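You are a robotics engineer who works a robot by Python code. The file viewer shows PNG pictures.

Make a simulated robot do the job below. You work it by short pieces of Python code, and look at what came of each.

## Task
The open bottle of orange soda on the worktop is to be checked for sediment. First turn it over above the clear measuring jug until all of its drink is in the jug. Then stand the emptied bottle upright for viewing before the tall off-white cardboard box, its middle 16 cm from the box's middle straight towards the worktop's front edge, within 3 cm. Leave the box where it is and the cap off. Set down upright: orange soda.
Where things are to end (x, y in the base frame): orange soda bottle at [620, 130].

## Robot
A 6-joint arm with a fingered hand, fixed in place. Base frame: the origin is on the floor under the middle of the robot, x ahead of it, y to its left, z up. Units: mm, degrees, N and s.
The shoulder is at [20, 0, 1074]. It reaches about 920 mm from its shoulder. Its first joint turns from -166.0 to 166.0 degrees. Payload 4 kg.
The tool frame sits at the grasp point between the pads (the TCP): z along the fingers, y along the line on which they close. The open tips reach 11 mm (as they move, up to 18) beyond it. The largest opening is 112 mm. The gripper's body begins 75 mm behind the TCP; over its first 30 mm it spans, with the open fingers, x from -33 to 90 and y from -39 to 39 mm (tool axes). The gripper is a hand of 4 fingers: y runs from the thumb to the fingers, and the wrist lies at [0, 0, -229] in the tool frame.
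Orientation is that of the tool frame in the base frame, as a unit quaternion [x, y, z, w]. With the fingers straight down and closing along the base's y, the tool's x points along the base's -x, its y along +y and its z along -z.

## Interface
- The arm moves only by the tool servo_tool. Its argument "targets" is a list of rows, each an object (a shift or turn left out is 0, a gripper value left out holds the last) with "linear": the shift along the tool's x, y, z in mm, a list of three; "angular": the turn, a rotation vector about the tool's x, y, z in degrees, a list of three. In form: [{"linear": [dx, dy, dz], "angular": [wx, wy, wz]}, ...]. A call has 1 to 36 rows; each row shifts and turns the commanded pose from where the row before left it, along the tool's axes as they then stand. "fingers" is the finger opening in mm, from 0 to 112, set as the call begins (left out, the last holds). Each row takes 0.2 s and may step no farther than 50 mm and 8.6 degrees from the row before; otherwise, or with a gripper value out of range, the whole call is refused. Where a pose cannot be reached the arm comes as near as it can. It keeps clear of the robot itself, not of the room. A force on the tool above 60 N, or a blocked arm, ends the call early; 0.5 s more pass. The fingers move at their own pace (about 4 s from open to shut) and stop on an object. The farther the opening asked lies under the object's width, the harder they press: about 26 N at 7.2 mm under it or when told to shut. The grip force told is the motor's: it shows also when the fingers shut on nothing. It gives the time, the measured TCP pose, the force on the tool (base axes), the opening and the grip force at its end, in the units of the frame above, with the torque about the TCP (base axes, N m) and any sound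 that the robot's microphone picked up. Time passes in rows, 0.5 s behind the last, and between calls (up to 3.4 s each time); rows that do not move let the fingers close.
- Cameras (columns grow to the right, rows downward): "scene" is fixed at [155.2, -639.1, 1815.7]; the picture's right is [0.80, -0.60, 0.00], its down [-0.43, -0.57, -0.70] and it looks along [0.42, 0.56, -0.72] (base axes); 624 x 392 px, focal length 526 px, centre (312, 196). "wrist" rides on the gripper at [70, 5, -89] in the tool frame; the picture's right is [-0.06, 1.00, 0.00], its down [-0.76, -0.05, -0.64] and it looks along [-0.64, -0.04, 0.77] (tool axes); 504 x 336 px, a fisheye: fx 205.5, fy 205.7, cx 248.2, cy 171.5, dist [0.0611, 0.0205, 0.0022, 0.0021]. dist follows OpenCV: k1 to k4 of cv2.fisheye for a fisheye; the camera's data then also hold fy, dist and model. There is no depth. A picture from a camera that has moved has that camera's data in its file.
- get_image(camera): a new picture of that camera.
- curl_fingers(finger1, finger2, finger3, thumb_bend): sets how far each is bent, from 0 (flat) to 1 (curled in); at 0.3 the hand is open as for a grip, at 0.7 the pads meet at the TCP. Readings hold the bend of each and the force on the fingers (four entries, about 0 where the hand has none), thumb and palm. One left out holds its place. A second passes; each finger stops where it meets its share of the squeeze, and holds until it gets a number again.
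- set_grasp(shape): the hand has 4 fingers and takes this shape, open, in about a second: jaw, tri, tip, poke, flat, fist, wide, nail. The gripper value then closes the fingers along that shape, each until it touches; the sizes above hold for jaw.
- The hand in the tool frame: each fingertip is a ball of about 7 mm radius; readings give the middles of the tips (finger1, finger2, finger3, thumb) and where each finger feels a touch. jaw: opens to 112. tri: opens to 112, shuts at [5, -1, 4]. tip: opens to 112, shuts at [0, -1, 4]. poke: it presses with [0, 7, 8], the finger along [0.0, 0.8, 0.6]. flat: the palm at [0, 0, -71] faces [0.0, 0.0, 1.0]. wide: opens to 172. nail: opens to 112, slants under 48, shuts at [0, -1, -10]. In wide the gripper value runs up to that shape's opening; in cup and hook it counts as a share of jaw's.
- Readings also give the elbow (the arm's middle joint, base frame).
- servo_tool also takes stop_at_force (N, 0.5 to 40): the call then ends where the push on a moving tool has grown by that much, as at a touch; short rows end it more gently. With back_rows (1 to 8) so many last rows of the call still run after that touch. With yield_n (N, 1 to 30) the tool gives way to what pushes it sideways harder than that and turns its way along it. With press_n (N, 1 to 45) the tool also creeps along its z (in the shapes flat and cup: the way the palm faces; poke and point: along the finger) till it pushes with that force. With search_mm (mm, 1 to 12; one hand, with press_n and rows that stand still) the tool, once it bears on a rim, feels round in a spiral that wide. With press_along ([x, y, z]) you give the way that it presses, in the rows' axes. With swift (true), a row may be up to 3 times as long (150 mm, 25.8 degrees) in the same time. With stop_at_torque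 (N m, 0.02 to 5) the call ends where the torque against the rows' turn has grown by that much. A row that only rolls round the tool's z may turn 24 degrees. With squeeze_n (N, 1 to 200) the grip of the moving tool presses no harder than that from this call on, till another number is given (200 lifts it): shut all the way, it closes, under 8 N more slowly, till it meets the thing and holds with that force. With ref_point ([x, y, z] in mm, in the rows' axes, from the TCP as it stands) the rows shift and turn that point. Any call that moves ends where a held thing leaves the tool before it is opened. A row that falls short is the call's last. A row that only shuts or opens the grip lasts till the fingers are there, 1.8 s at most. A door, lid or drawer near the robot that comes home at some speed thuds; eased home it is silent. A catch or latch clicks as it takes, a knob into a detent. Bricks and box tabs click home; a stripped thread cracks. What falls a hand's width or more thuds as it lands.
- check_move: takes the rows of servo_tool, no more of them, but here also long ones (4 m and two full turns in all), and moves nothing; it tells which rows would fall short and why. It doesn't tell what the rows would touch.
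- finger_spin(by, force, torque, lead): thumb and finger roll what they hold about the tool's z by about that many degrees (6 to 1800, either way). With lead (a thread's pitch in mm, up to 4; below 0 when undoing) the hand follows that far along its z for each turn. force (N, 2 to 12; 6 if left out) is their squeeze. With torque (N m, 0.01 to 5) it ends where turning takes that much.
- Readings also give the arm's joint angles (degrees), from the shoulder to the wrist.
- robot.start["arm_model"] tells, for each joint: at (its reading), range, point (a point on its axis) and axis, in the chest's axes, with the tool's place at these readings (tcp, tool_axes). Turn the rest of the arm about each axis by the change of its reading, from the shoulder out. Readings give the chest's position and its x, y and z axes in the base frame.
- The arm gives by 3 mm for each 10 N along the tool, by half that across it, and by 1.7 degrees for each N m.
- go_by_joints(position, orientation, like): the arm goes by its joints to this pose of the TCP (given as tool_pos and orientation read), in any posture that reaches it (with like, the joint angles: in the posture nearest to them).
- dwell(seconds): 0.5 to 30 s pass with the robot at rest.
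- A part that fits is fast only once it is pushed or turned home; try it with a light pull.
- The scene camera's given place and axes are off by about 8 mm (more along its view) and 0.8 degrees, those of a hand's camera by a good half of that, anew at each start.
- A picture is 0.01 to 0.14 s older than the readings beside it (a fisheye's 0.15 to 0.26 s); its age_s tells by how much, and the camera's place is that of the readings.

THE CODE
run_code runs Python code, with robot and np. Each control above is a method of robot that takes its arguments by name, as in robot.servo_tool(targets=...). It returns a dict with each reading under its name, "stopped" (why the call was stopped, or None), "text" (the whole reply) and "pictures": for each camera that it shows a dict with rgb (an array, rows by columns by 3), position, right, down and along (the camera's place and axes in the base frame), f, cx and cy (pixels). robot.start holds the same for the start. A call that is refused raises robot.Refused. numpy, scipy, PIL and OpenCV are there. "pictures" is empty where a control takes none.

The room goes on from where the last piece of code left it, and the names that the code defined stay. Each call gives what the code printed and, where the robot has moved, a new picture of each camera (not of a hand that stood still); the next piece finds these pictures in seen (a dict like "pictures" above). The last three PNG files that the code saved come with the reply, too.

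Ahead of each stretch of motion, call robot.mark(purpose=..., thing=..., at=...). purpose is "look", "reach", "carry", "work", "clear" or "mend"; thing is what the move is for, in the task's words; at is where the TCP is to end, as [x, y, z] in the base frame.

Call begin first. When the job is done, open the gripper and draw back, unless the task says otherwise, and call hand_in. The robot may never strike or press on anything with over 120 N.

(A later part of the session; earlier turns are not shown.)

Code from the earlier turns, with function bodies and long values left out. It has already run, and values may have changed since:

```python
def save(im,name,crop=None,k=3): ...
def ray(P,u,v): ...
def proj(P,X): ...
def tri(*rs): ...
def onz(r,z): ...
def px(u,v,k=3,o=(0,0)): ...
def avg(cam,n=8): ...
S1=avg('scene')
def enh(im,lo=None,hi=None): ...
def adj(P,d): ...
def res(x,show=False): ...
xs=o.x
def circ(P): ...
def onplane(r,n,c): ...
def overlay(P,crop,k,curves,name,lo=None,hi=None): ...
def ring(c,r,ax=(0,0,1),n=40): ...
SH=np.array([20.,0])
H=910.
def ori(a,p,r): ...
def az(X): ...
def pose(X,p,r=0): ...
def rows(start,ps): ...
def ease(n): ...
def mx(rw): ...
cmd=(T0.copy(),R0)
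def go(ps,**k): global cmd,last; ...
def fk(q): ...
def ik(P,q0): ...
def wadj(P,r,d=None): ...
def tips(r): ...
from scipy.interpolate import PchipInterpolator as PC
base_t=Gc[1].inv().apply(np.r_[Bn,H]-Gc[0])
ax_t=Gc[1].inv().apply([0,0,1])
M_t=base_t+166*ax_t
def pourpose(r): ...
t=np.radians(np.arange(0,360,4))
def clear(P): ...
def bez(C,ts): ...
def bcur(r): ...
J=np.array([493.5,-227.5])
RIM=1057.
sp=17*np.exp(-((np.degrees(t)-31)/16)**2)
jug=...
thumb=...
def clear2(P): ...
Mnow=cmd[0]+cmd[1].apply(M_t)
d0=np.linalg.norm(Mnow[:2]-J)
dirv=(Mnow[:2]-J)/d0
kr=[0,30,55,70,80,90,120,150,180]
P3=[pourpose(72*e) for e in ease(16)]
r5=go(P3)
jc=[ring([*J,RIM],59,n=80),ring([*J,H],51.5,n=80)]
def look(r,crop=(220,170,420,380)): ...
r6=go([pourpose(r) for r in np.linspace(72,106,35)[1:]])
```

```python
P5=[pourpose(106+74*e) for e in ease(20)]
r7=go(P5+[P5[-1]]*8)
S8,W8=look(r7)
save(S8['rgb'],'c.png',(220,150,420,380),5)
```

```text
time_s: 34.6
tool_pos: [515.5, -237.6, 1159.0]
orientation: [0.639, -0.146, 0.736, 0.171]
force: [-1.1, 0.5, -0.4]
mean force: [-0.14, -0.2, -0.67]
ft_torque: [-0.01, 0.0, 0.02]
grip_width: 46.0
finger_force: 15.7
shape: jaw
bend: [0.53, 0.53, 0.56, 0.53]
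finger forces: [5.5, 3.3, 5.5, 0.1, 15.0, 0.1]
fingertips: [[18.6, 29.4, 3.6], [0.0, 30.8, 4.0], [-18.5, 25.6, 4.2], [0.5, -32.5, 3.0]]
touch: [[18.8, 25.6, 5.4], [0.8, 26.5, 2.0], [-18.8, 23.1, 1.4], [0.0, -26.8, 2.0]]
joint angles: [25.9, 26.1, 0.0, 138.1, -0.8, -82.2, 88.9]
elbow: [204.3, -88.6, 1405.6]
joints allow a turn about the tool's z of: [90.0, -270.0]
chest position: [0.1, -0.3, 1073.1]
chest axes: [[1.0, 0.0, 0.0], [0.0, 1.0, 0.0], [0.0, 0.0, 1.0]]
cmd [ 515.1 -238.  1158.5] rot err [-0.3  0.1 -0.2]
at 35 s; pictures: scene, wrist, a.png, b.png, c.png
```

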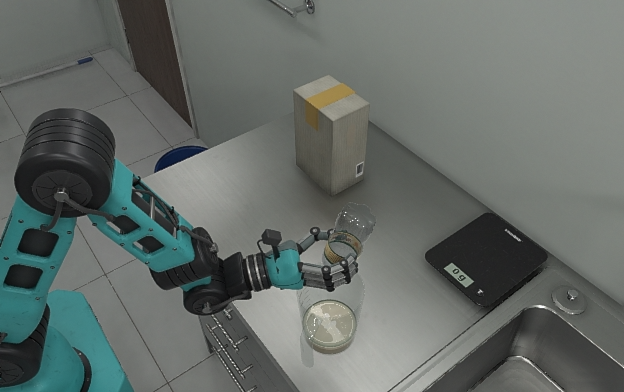

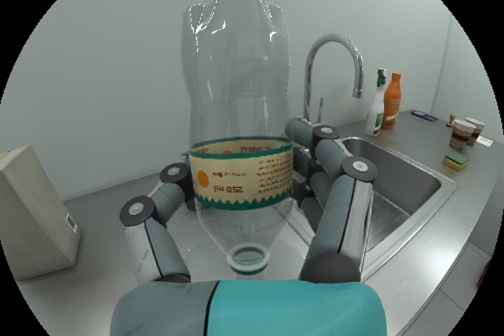

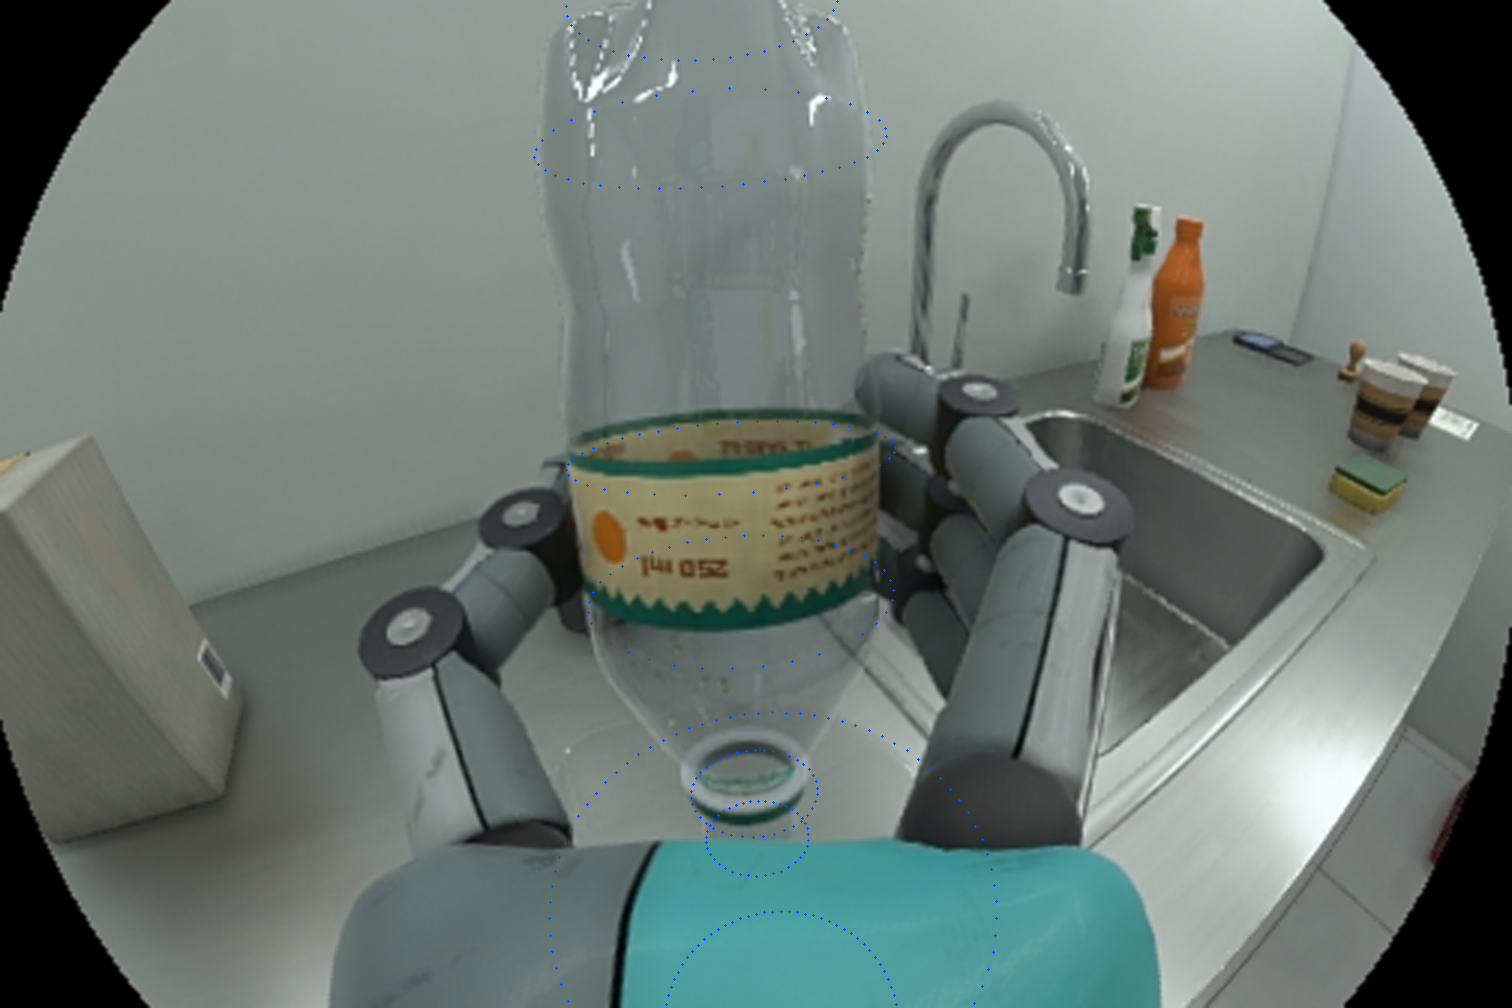

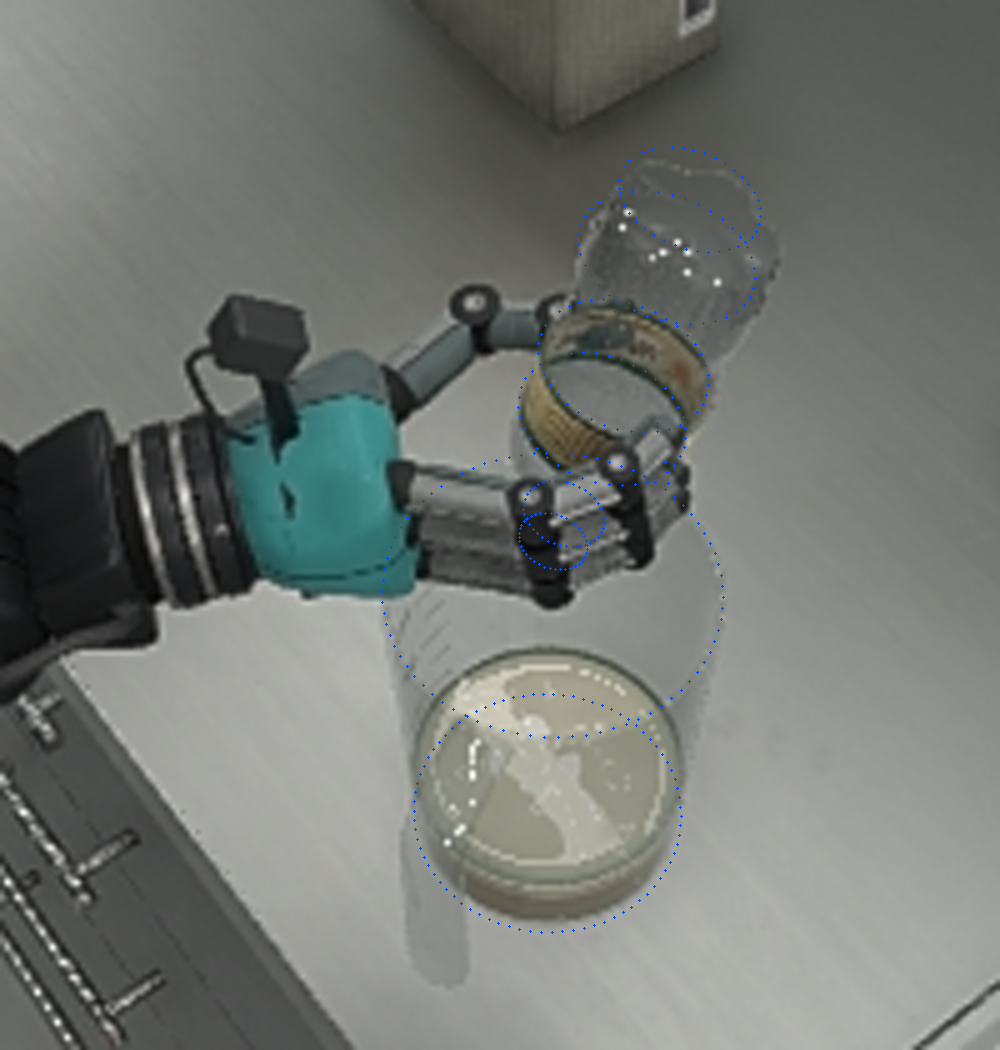

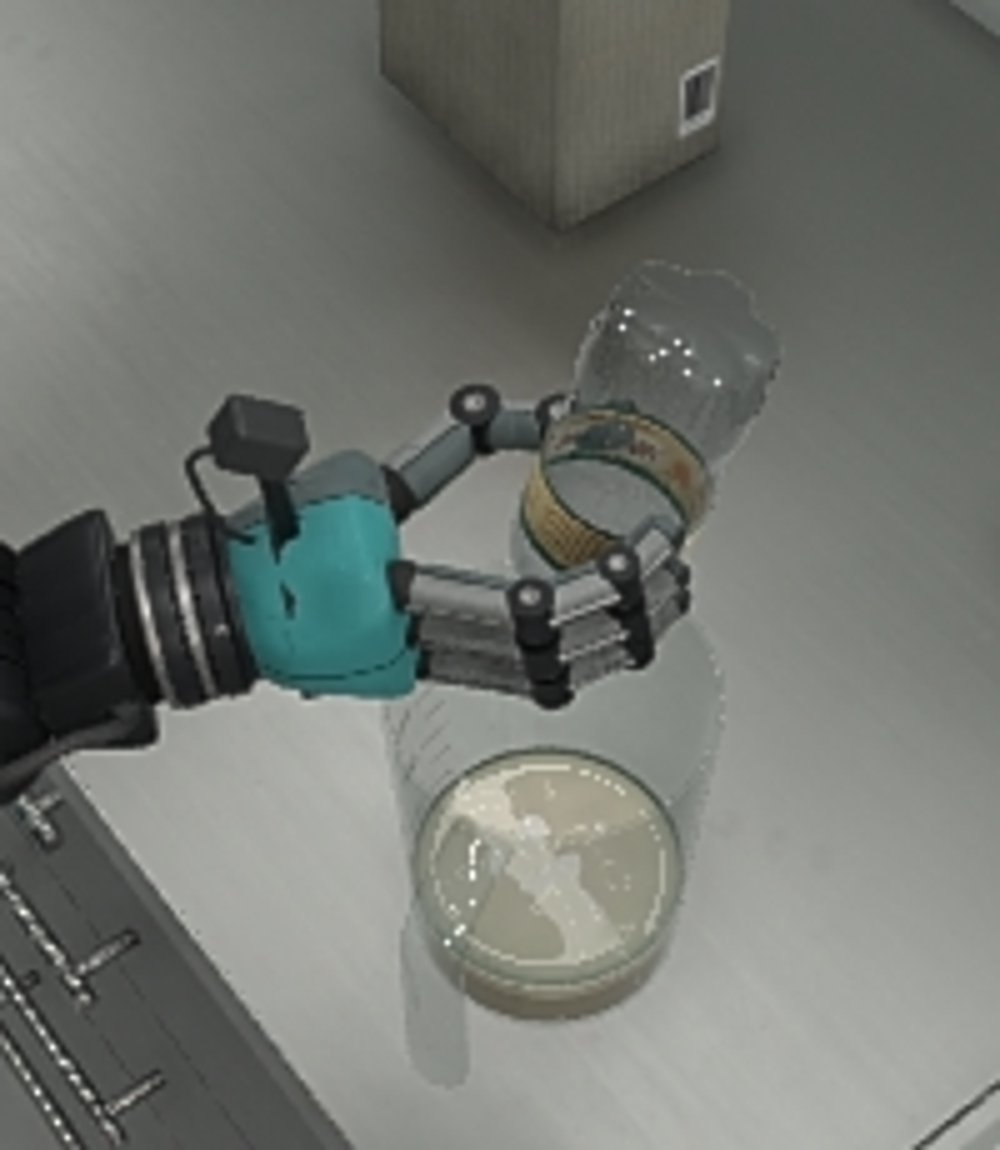

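```python
PP=24.6
gp_t=base_t+88*ax_t
ax_t=np.array([-np.cos(np.radians(PP)),0,-np.sin(np.radians(PP))]);base_t=gp_t-88*ax_t
Tb=np.array([620,130,H]);X=Tb.copy()
for i in range(20): X=Tb-ori(az(X),PP,0).apply(base_t)
PL=X;print(PL)
n=32
v=np.minimum(1,np.minimum((np.arange(n)+.5)/4,(n-np.arange(n)-.5)/9));sr=np.cumsum(v)/v.sum()
ks=[0,30/180,60/180,90/180,130/180,165/180,1]
K=np.array([cmd[0],[542,-202,1153],[558,-165,1136],[575,-112,1116],[602,10,1080],[620,108,1037],PL+[0,0,12]])
fX=PC(ks,K);fP=PC(ks,[-8,1,10,17,23,PP,PP])
P6=[pose(fX(e),float(fP(e)),180*(1-e)) for e in sr]
print(mx(rows(cmd,P6)),np.min([clear2(P) for P in P6],0))
ck=robot.check_move(targets=rows(cmd,P6))['text'];print(ck)
assert 'every row' in ck and np.min([clear2(P) for P in P6])>18
robot.mark(purpose='carry',thing='emptied orange soda bottle',at=[float(v) for v in PL])
r8=go(P6)
S9,W9=look(r8,(180,90,380,260))
```

```text
[623.8 132.9 994.8]
(32, np.float64(24.9), np.float64(8.3)) [ 40.8  51.4  44.6  27.2 106.4]
every row is in reach
fingertips at the last pose, as now bent (base frame): [[612.0, 161.0, 988.0], [620.0, 164.0, 1005.0], [629.0, 161.0, 1023.0], [633.0, 102.0, 1006.0]]
time_s: 41.5
tool_pos: [623.6, 132.8, 1007.1]
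orientation: [-0.091, 0.836, 0.056, 0.538]
force: [0.4, -0.2, -0.3]
ft_torque: [0.01, -0.02, -0.01]
grip_width: 46.0
finger_force: 15.9
shape: jaw
bend: [0.53, 0.53, 0.56, 0.53]
finger forces: [5.5, 3.1, 5.3, 0.0, 14.9, 0.1]
fingertips: [[18.6, 29.4, 3.6], [0.0, 30.8, 4.0], [-18.5, 25.6, 4.2], [0.5, -32.5, 3.0]]
touch: [[19.5, 25.9, 5.0], [0.7, 25.8, 2.0], [-19.5, 23.1, 2.3], [-0.3, -27.2, 2.2]]
joint angles: [-12.7, 36.1, 0.0, 121.3, 0.7, -42.9, -89.5]
elbow: [272.3, 59.5, 1365.6]
joints allow a turn about the tool's z of: [260.0, -80.0]
chest position: [0.2, -0.3, 1073.1]
chest axes: [[1.0, 0.0, 0.0], [0.0, 1.0, 0.0], [0.0, 0.0, 1.0]]
cmd [ 623.8  132.9 1006.8] rot err [ 0.2 -0.1 -0.2]
at 41 s; pictures: scene, wrist, a.png, b.png
```

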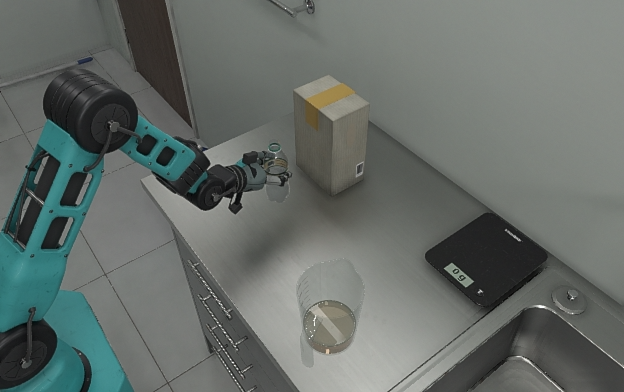

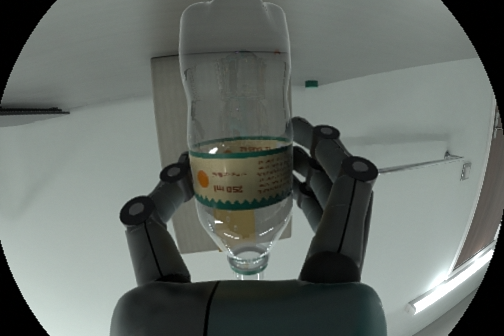

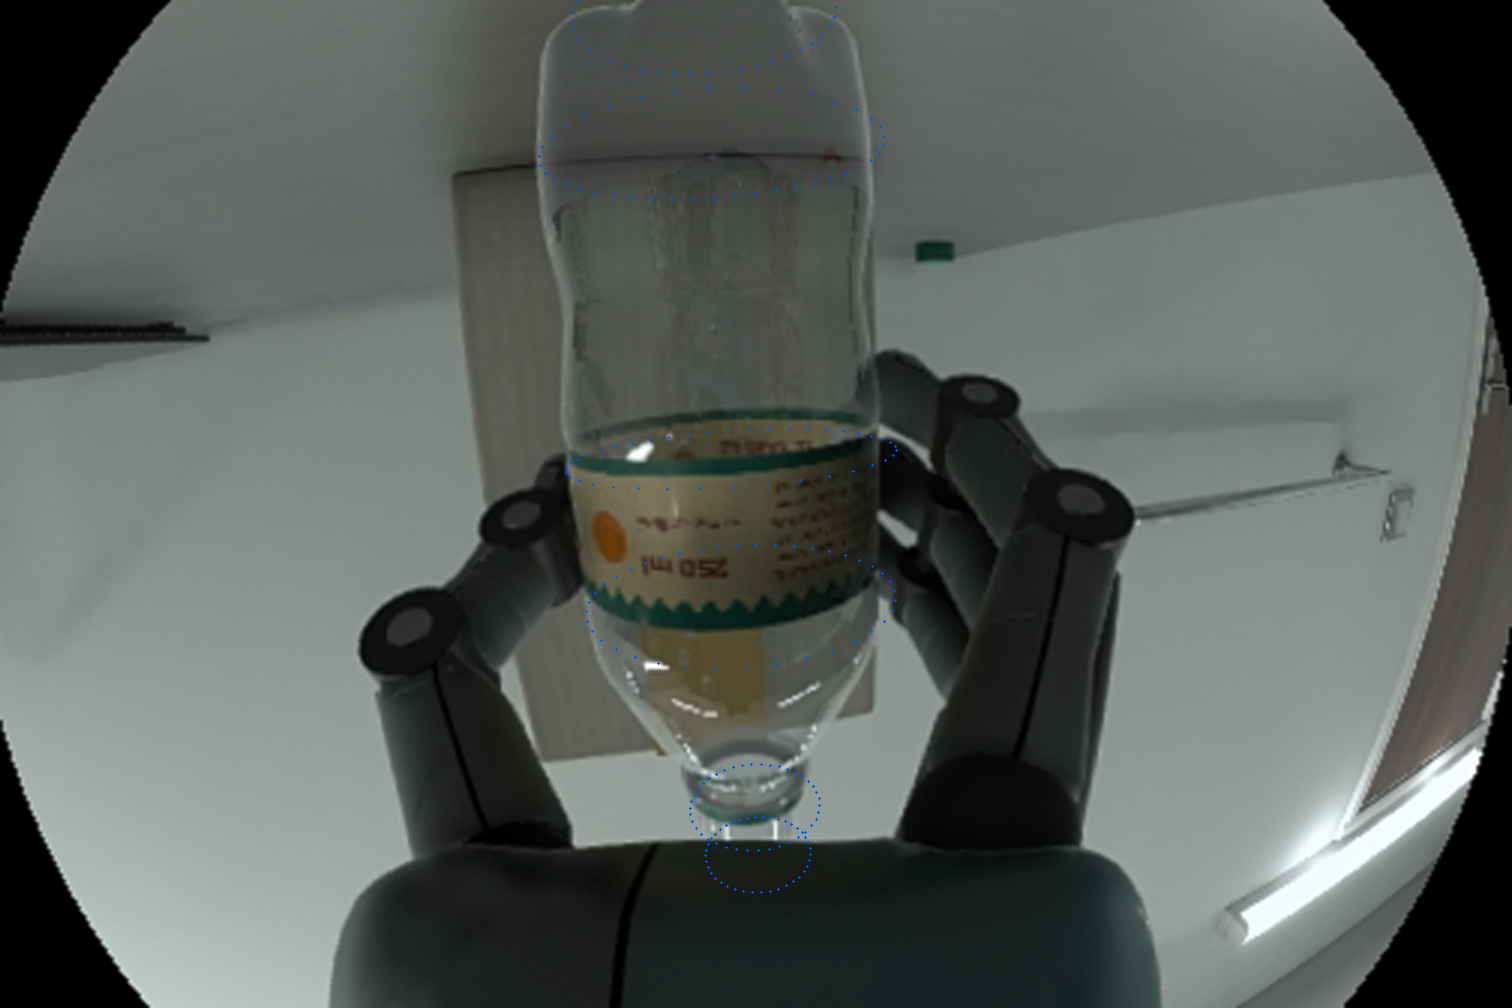

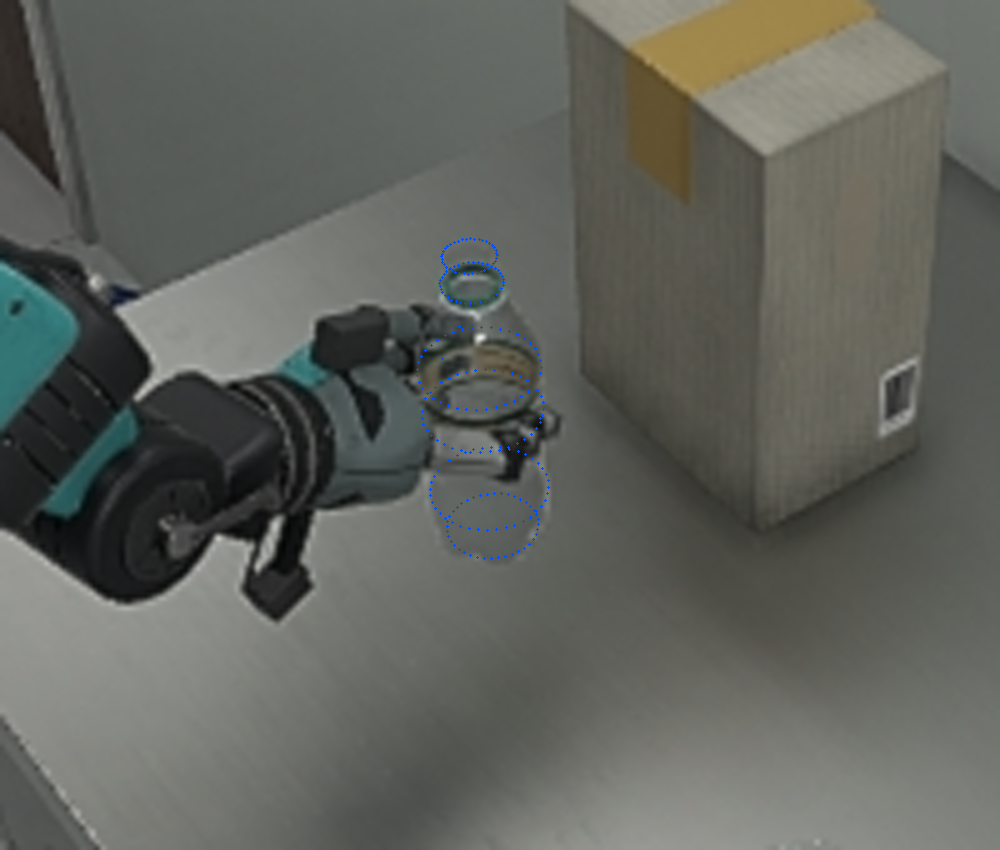

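```python
X0=cmd[0].copy()
r9=go([(X0-[0,0,d],cmd[1]) for d in (3,6,8,9.5,10.8,12,13,14)],stop_at_force=2.5)
print(r9['stopped'])
S10,W10=look(r9,(180,90,380,260))
```

```text
time_s: 43.7
tool_pos: [623.4, 131.2, 996.2]
orientation: [-0.091, 0.836, 0.056, 0.538]
force: [-0.1, -0.1, 1.2]
ft_torque: [0.01, -0.01, 0.03]
grip_width: 46.0
finger_force: 15.8
shape: jaw
bend: [0.53, 0.53, 0.56, 0.53]
finger forces: [5.7, 3.2, 5.1, 0.1, 14.9, 0.1]
fingertips: [[18.6, 29.4, 3.6], [0.0, 30.8, 4.0], [-18.5, 25.6, 4.2], [0.5, -32.5, 3.0]]
touch: [[19.4, 25.6, 5.9], [0.6, 26.2, 2.6], [-18.9, 21.7, 2.0], [-0.3, -27.1, 1.8]]
joint angles: [-12.6, 37.7, 0.0, 121.4, 0.7, -44.7, -89.5]
elbow: [280.9, 58.1, 1358.8]
joints allow a turn about the tool's z of: [260.0, -80.0]
chest position: [0.1, -0.3, 1073.1]
chest axes: [[1.0, 0.0, 0.0], [0.0, 1.0, 0.0], [0.0, 0.0, 1.0]]
stopped in row 8: the force on the tool changed by as much as was asked; the commanded pose now lies on the row's line, as far along as the tool got
cmd [623.8 132.9 992.8] rot err [ 0.2 -0.1 -0.2]
stopped in row 8: the force on the tool changed by as much as was asked; the commanded pose now lies on the row's line, as far along as the tool got
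at 44 s; pictures: scene, wrist, a.png, b.png
```

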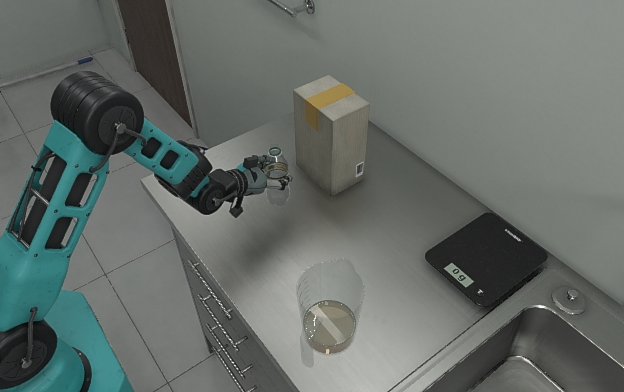

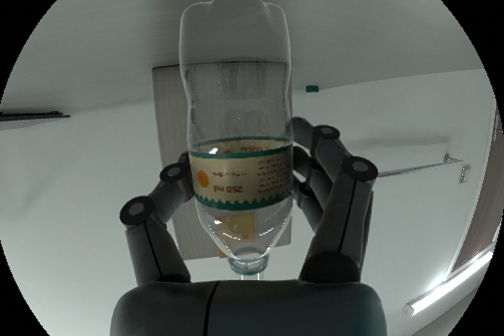

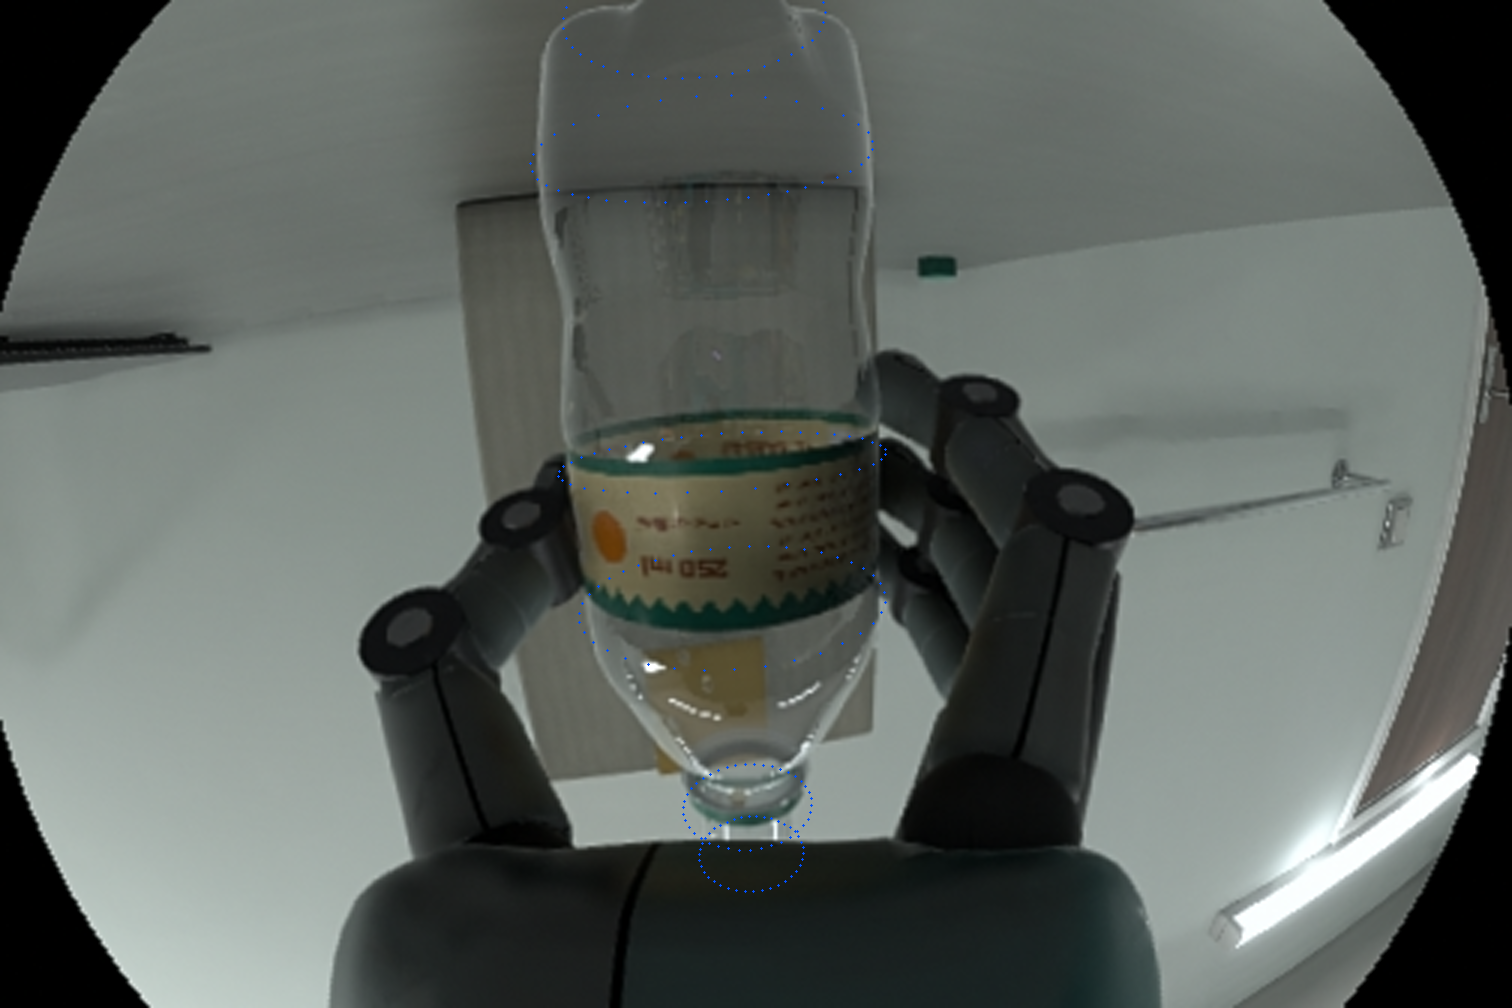

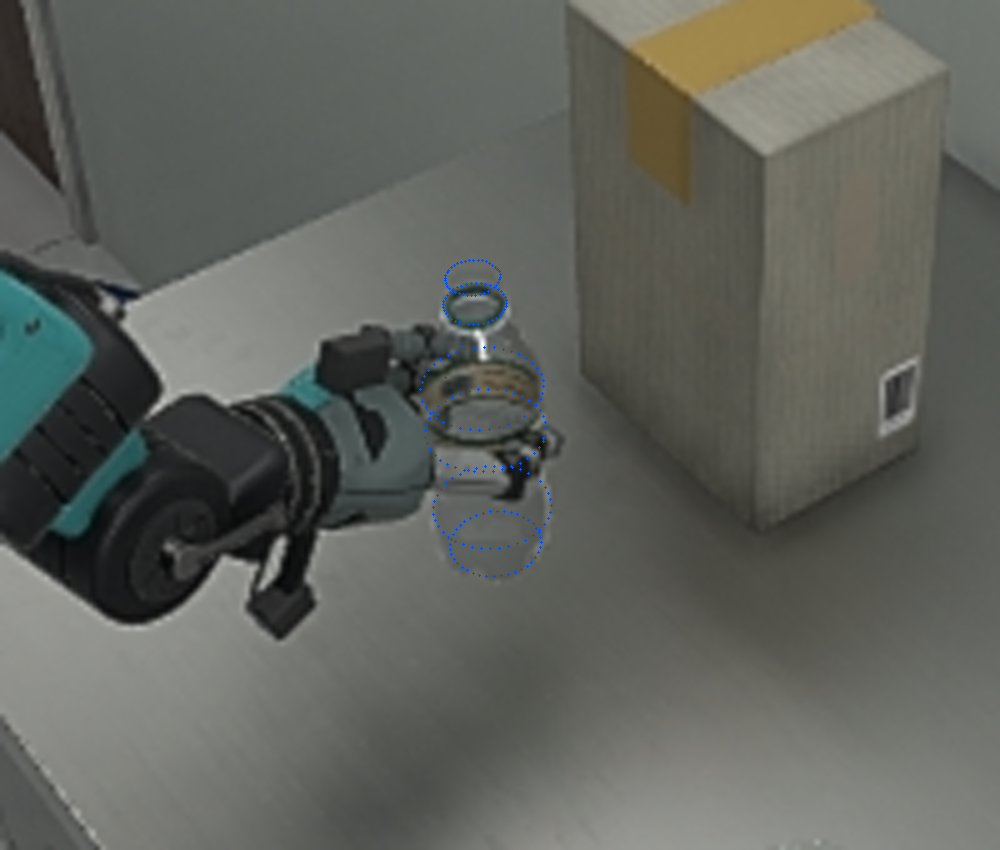

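```python
cmd=(np.array([623.8,132.9,995.5]),cmd[1])
u2=(cmd[0][:2]-SH)/np.linalg.norm(cmd[0][:2]-SH)
END=np.r_[cmd[0][:2]-115*u2,1065]
robot.mark(purpose='clear',thing='emptied orange soda bottle',at=[float(v) for v in END])
r10=go([cmd],fingers=95)
```

```text
time_s: 45.7
tool_pos: [623.5, 131.2, 996.1]
orientation: [-0.09, 0.836, 0.056, 0.538]
force: [0.0, -0.5, -0.1]
mean force: [0.12, -0.12, 0.43]
ft_torque: [-0.01, 0.01, 0.0]
grip_width: 94.8
finger_force: 0.0
shape: jaw
bend: [0.37, 0.36, 0.36, 0.36]
finger forces: [0.1, 0.0, 0.1, 0.0, 0.1, 0.1]
fingertips: [[19.5, 53.6, 5.1], [-0.8, 54.4, 4.5], [-19.2, 54.8, 5.3], [0.4, -55.0, 3.7]]
joint angles: [-12.7, 37.7, 0.0, 121.4, 0.7, -44.7, -89.5]
elbow: [280.9, 58.1, 1358.8]
joints allow a turn about the tool's z of: [260.0, -80.0]
chest position: [0.1, -0.3, 1073.1]
chest axes: [[1.0, 0.0, 0.0], [0.0, 1.0, 0.0], [0.0, 0.0, 1.0]]
cmd [623.8 132.9 995.5] rot err [ 0.3 -0.1 -0.1]
at 46 s; pictures: scene, wrist
```

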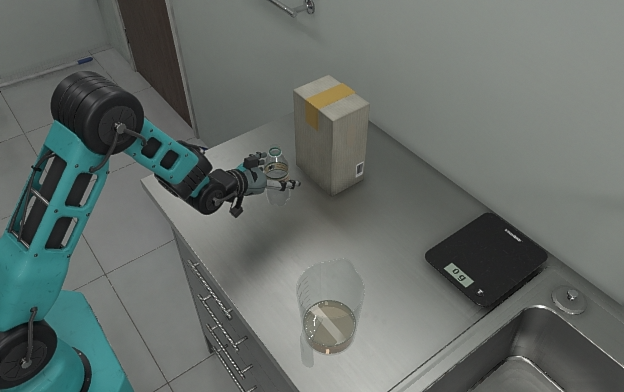

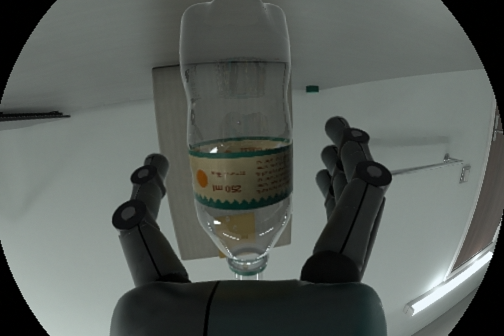

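```python
X0=cmd[0].copy()
r11=go([(X0+(END-X0)*e,cmd[1]) for e in ease(8)],fingers=112)
S11=adj(avg('scene'),xs[:6]);W11=avg('wrist')
cur=[ring([620,130,H+h],r) for h,r in [(0,22),(75,28),(101,28),(151,14)]]
overlay(W11,(0,0,504,336),3,cur,'a.png');overlay(S11,(130,60,480,392),4,cur,'b.png')
save(np.hstack([S1['rgb'][245:392,265:400],S11['rgb'][245:392,265:400]]),'c.png',None,6)
```

```text
time_s: 47.8
tool_pos: [510.8, 108.4, 1063.1]
orientation: [-0.091, 0.836, 0.056, 0.538]
force: [0.1, 0.4, 0.2]
ft_torque: [0.01, 0.0, 0.02]
grip_width: 112.0
finger_force: 0.1
shape: jaw
bend: [0.29, 0.3, 0.3, 0.27]
finger forces: [0.0, 0.0, 0.0, 0.0, 0.1, 0.1]
fingertips: [[18.9, 63.1, 5.0], [0.7, 62.5, 4.7], [-19.4, 63.6, 4.2], [-0.9, -63.6, 3.4]]
joint angles: [-13.1, 18.5, 0.0, 142.0, 1.2, -46.1, -89.0]
elbow: [176.8, 35.4, 1431.2]
joints allow a turn about the tool's z of: [260.0, -80.0]
chest position: [0.1, -0.3, 1073.1]
chest axes: [[1.0, 0.0, 0.0], [0.0, 1.0, 0.0], [0.0, 0.0, 1.0]]
cmd [ 511.5  108.2 1065. ] rot err [ 0.2 -0.1 -0.2]
at 48 s; pictures: scene, wrist, a.png, b.png, c.png
```

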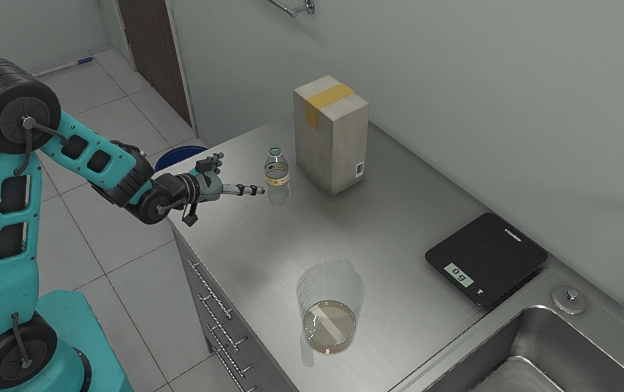

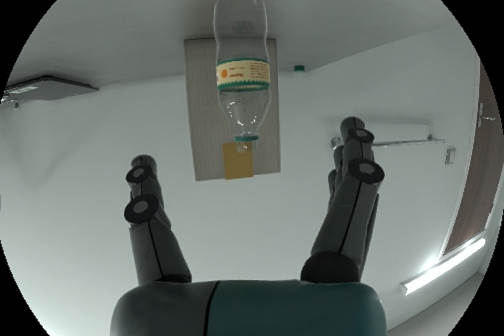

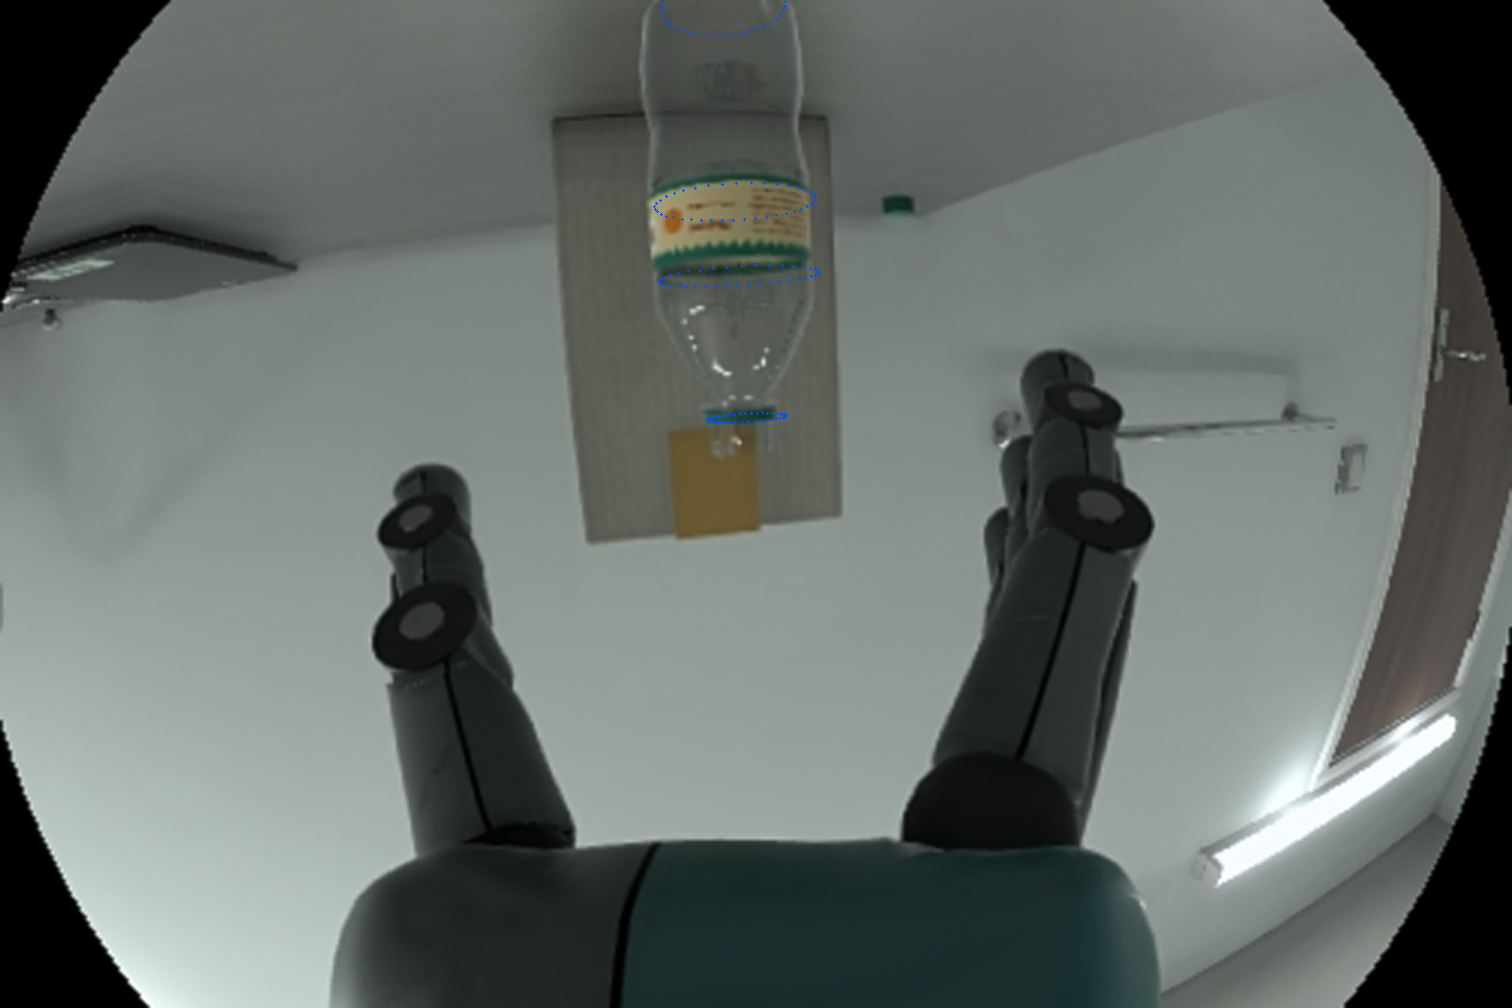

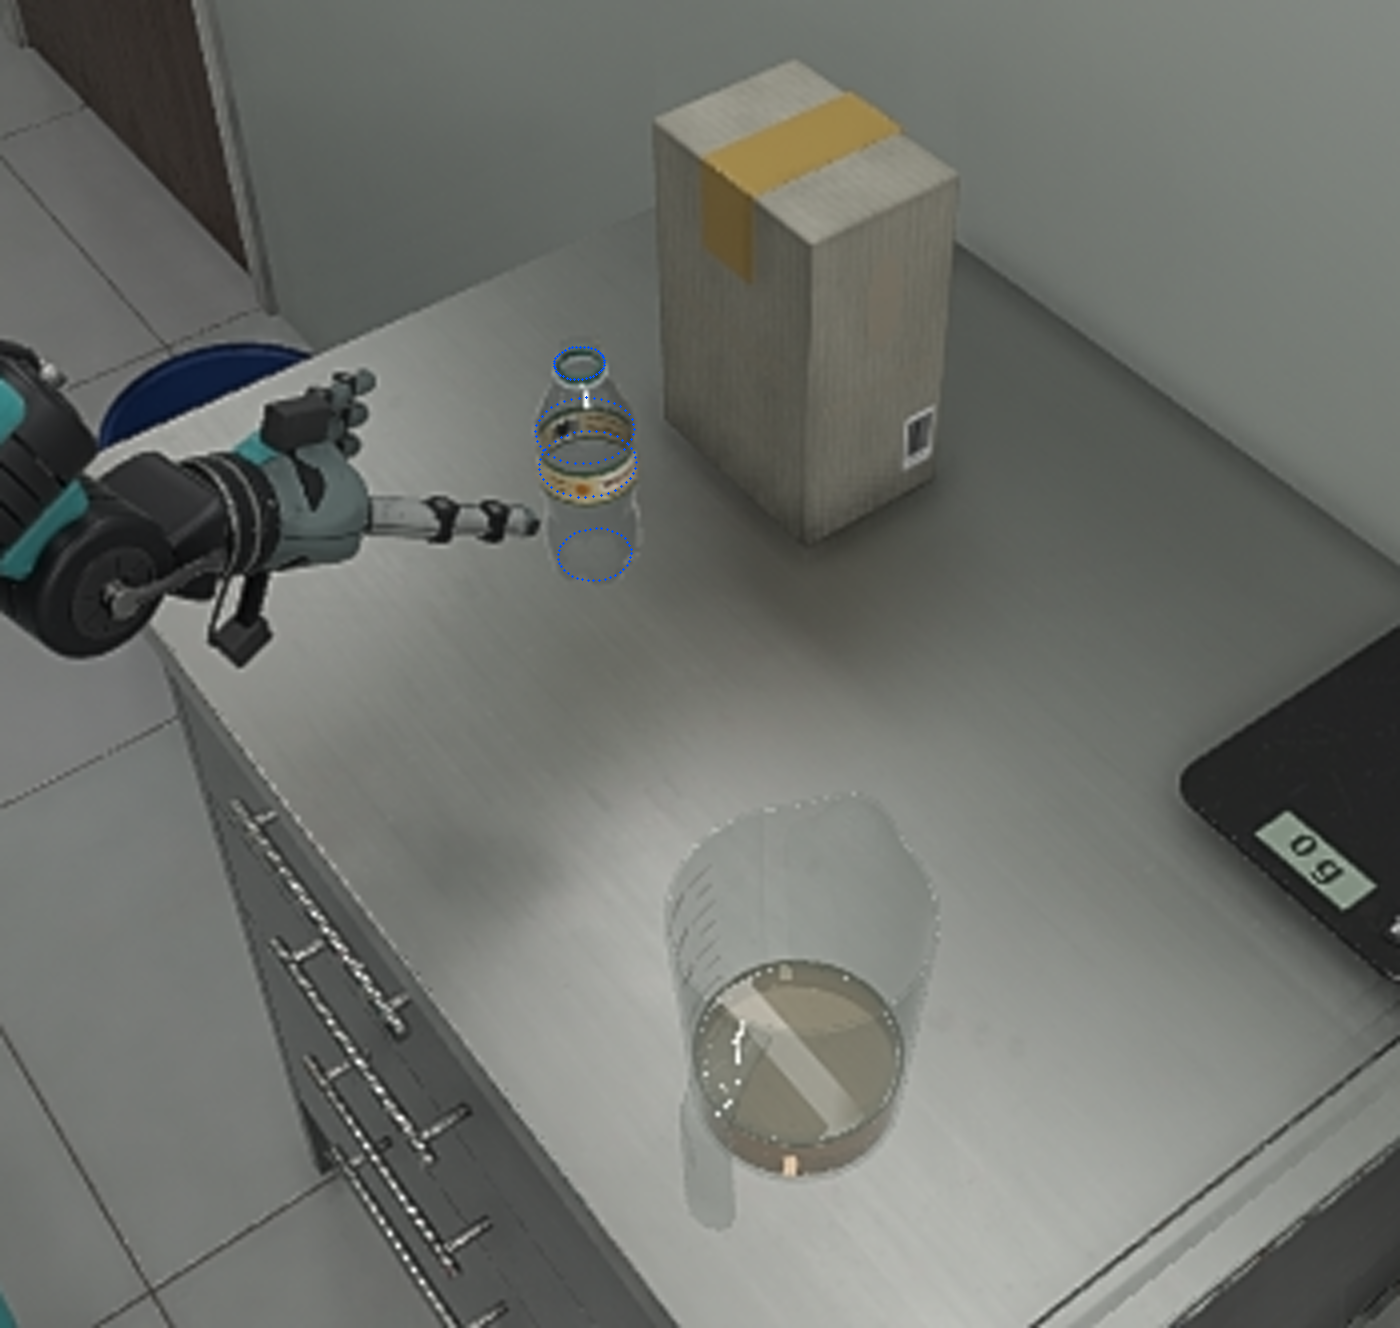

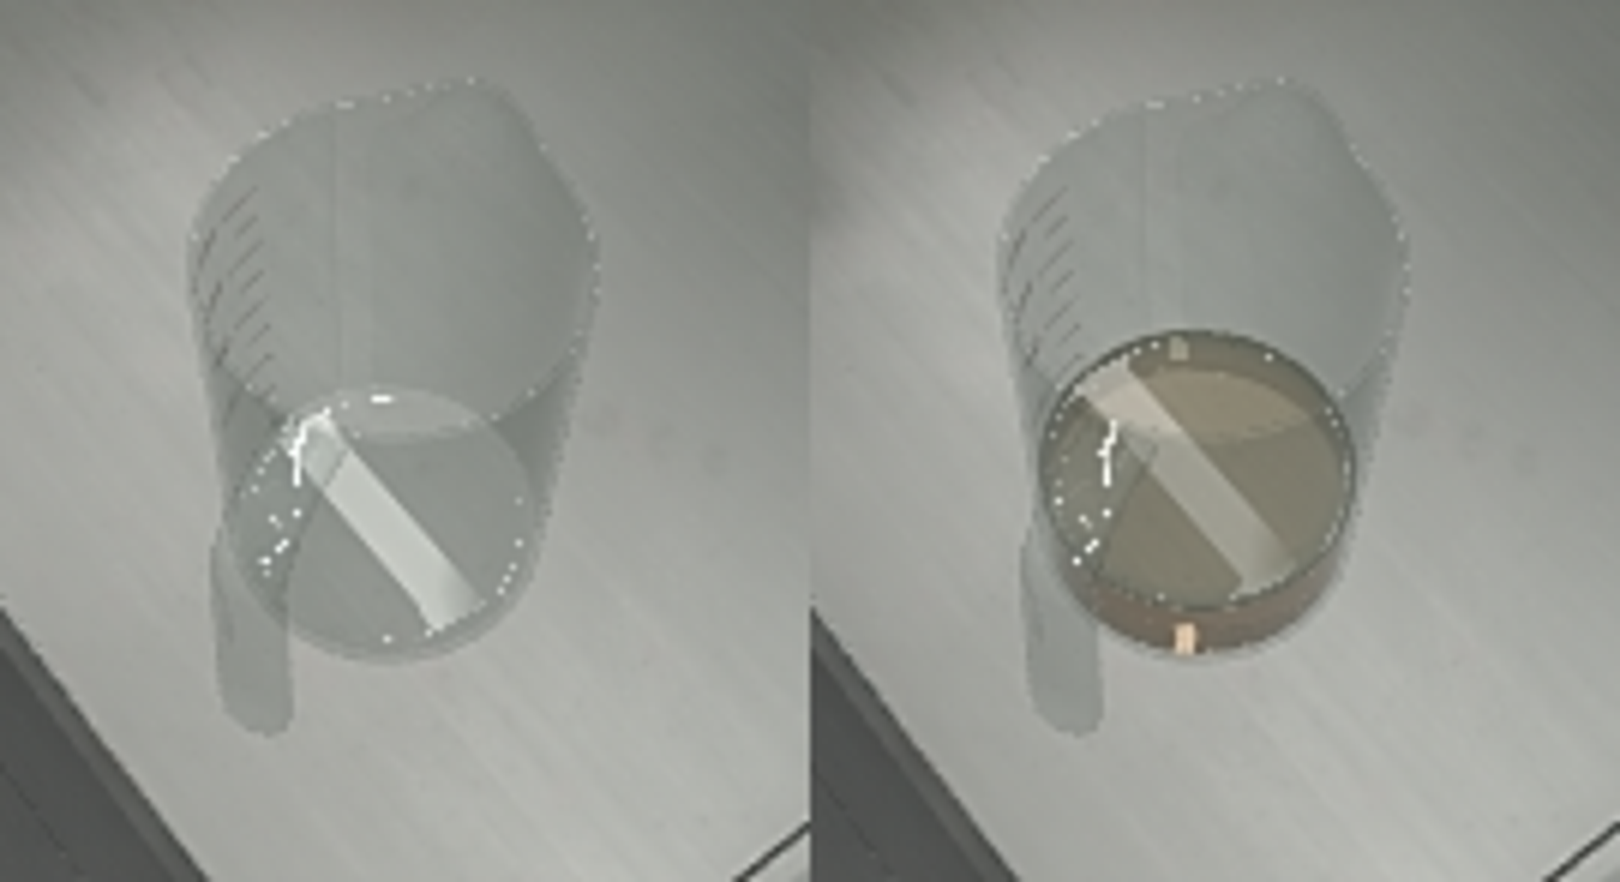

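Request:
hand_in()

```text
Handed in.
```

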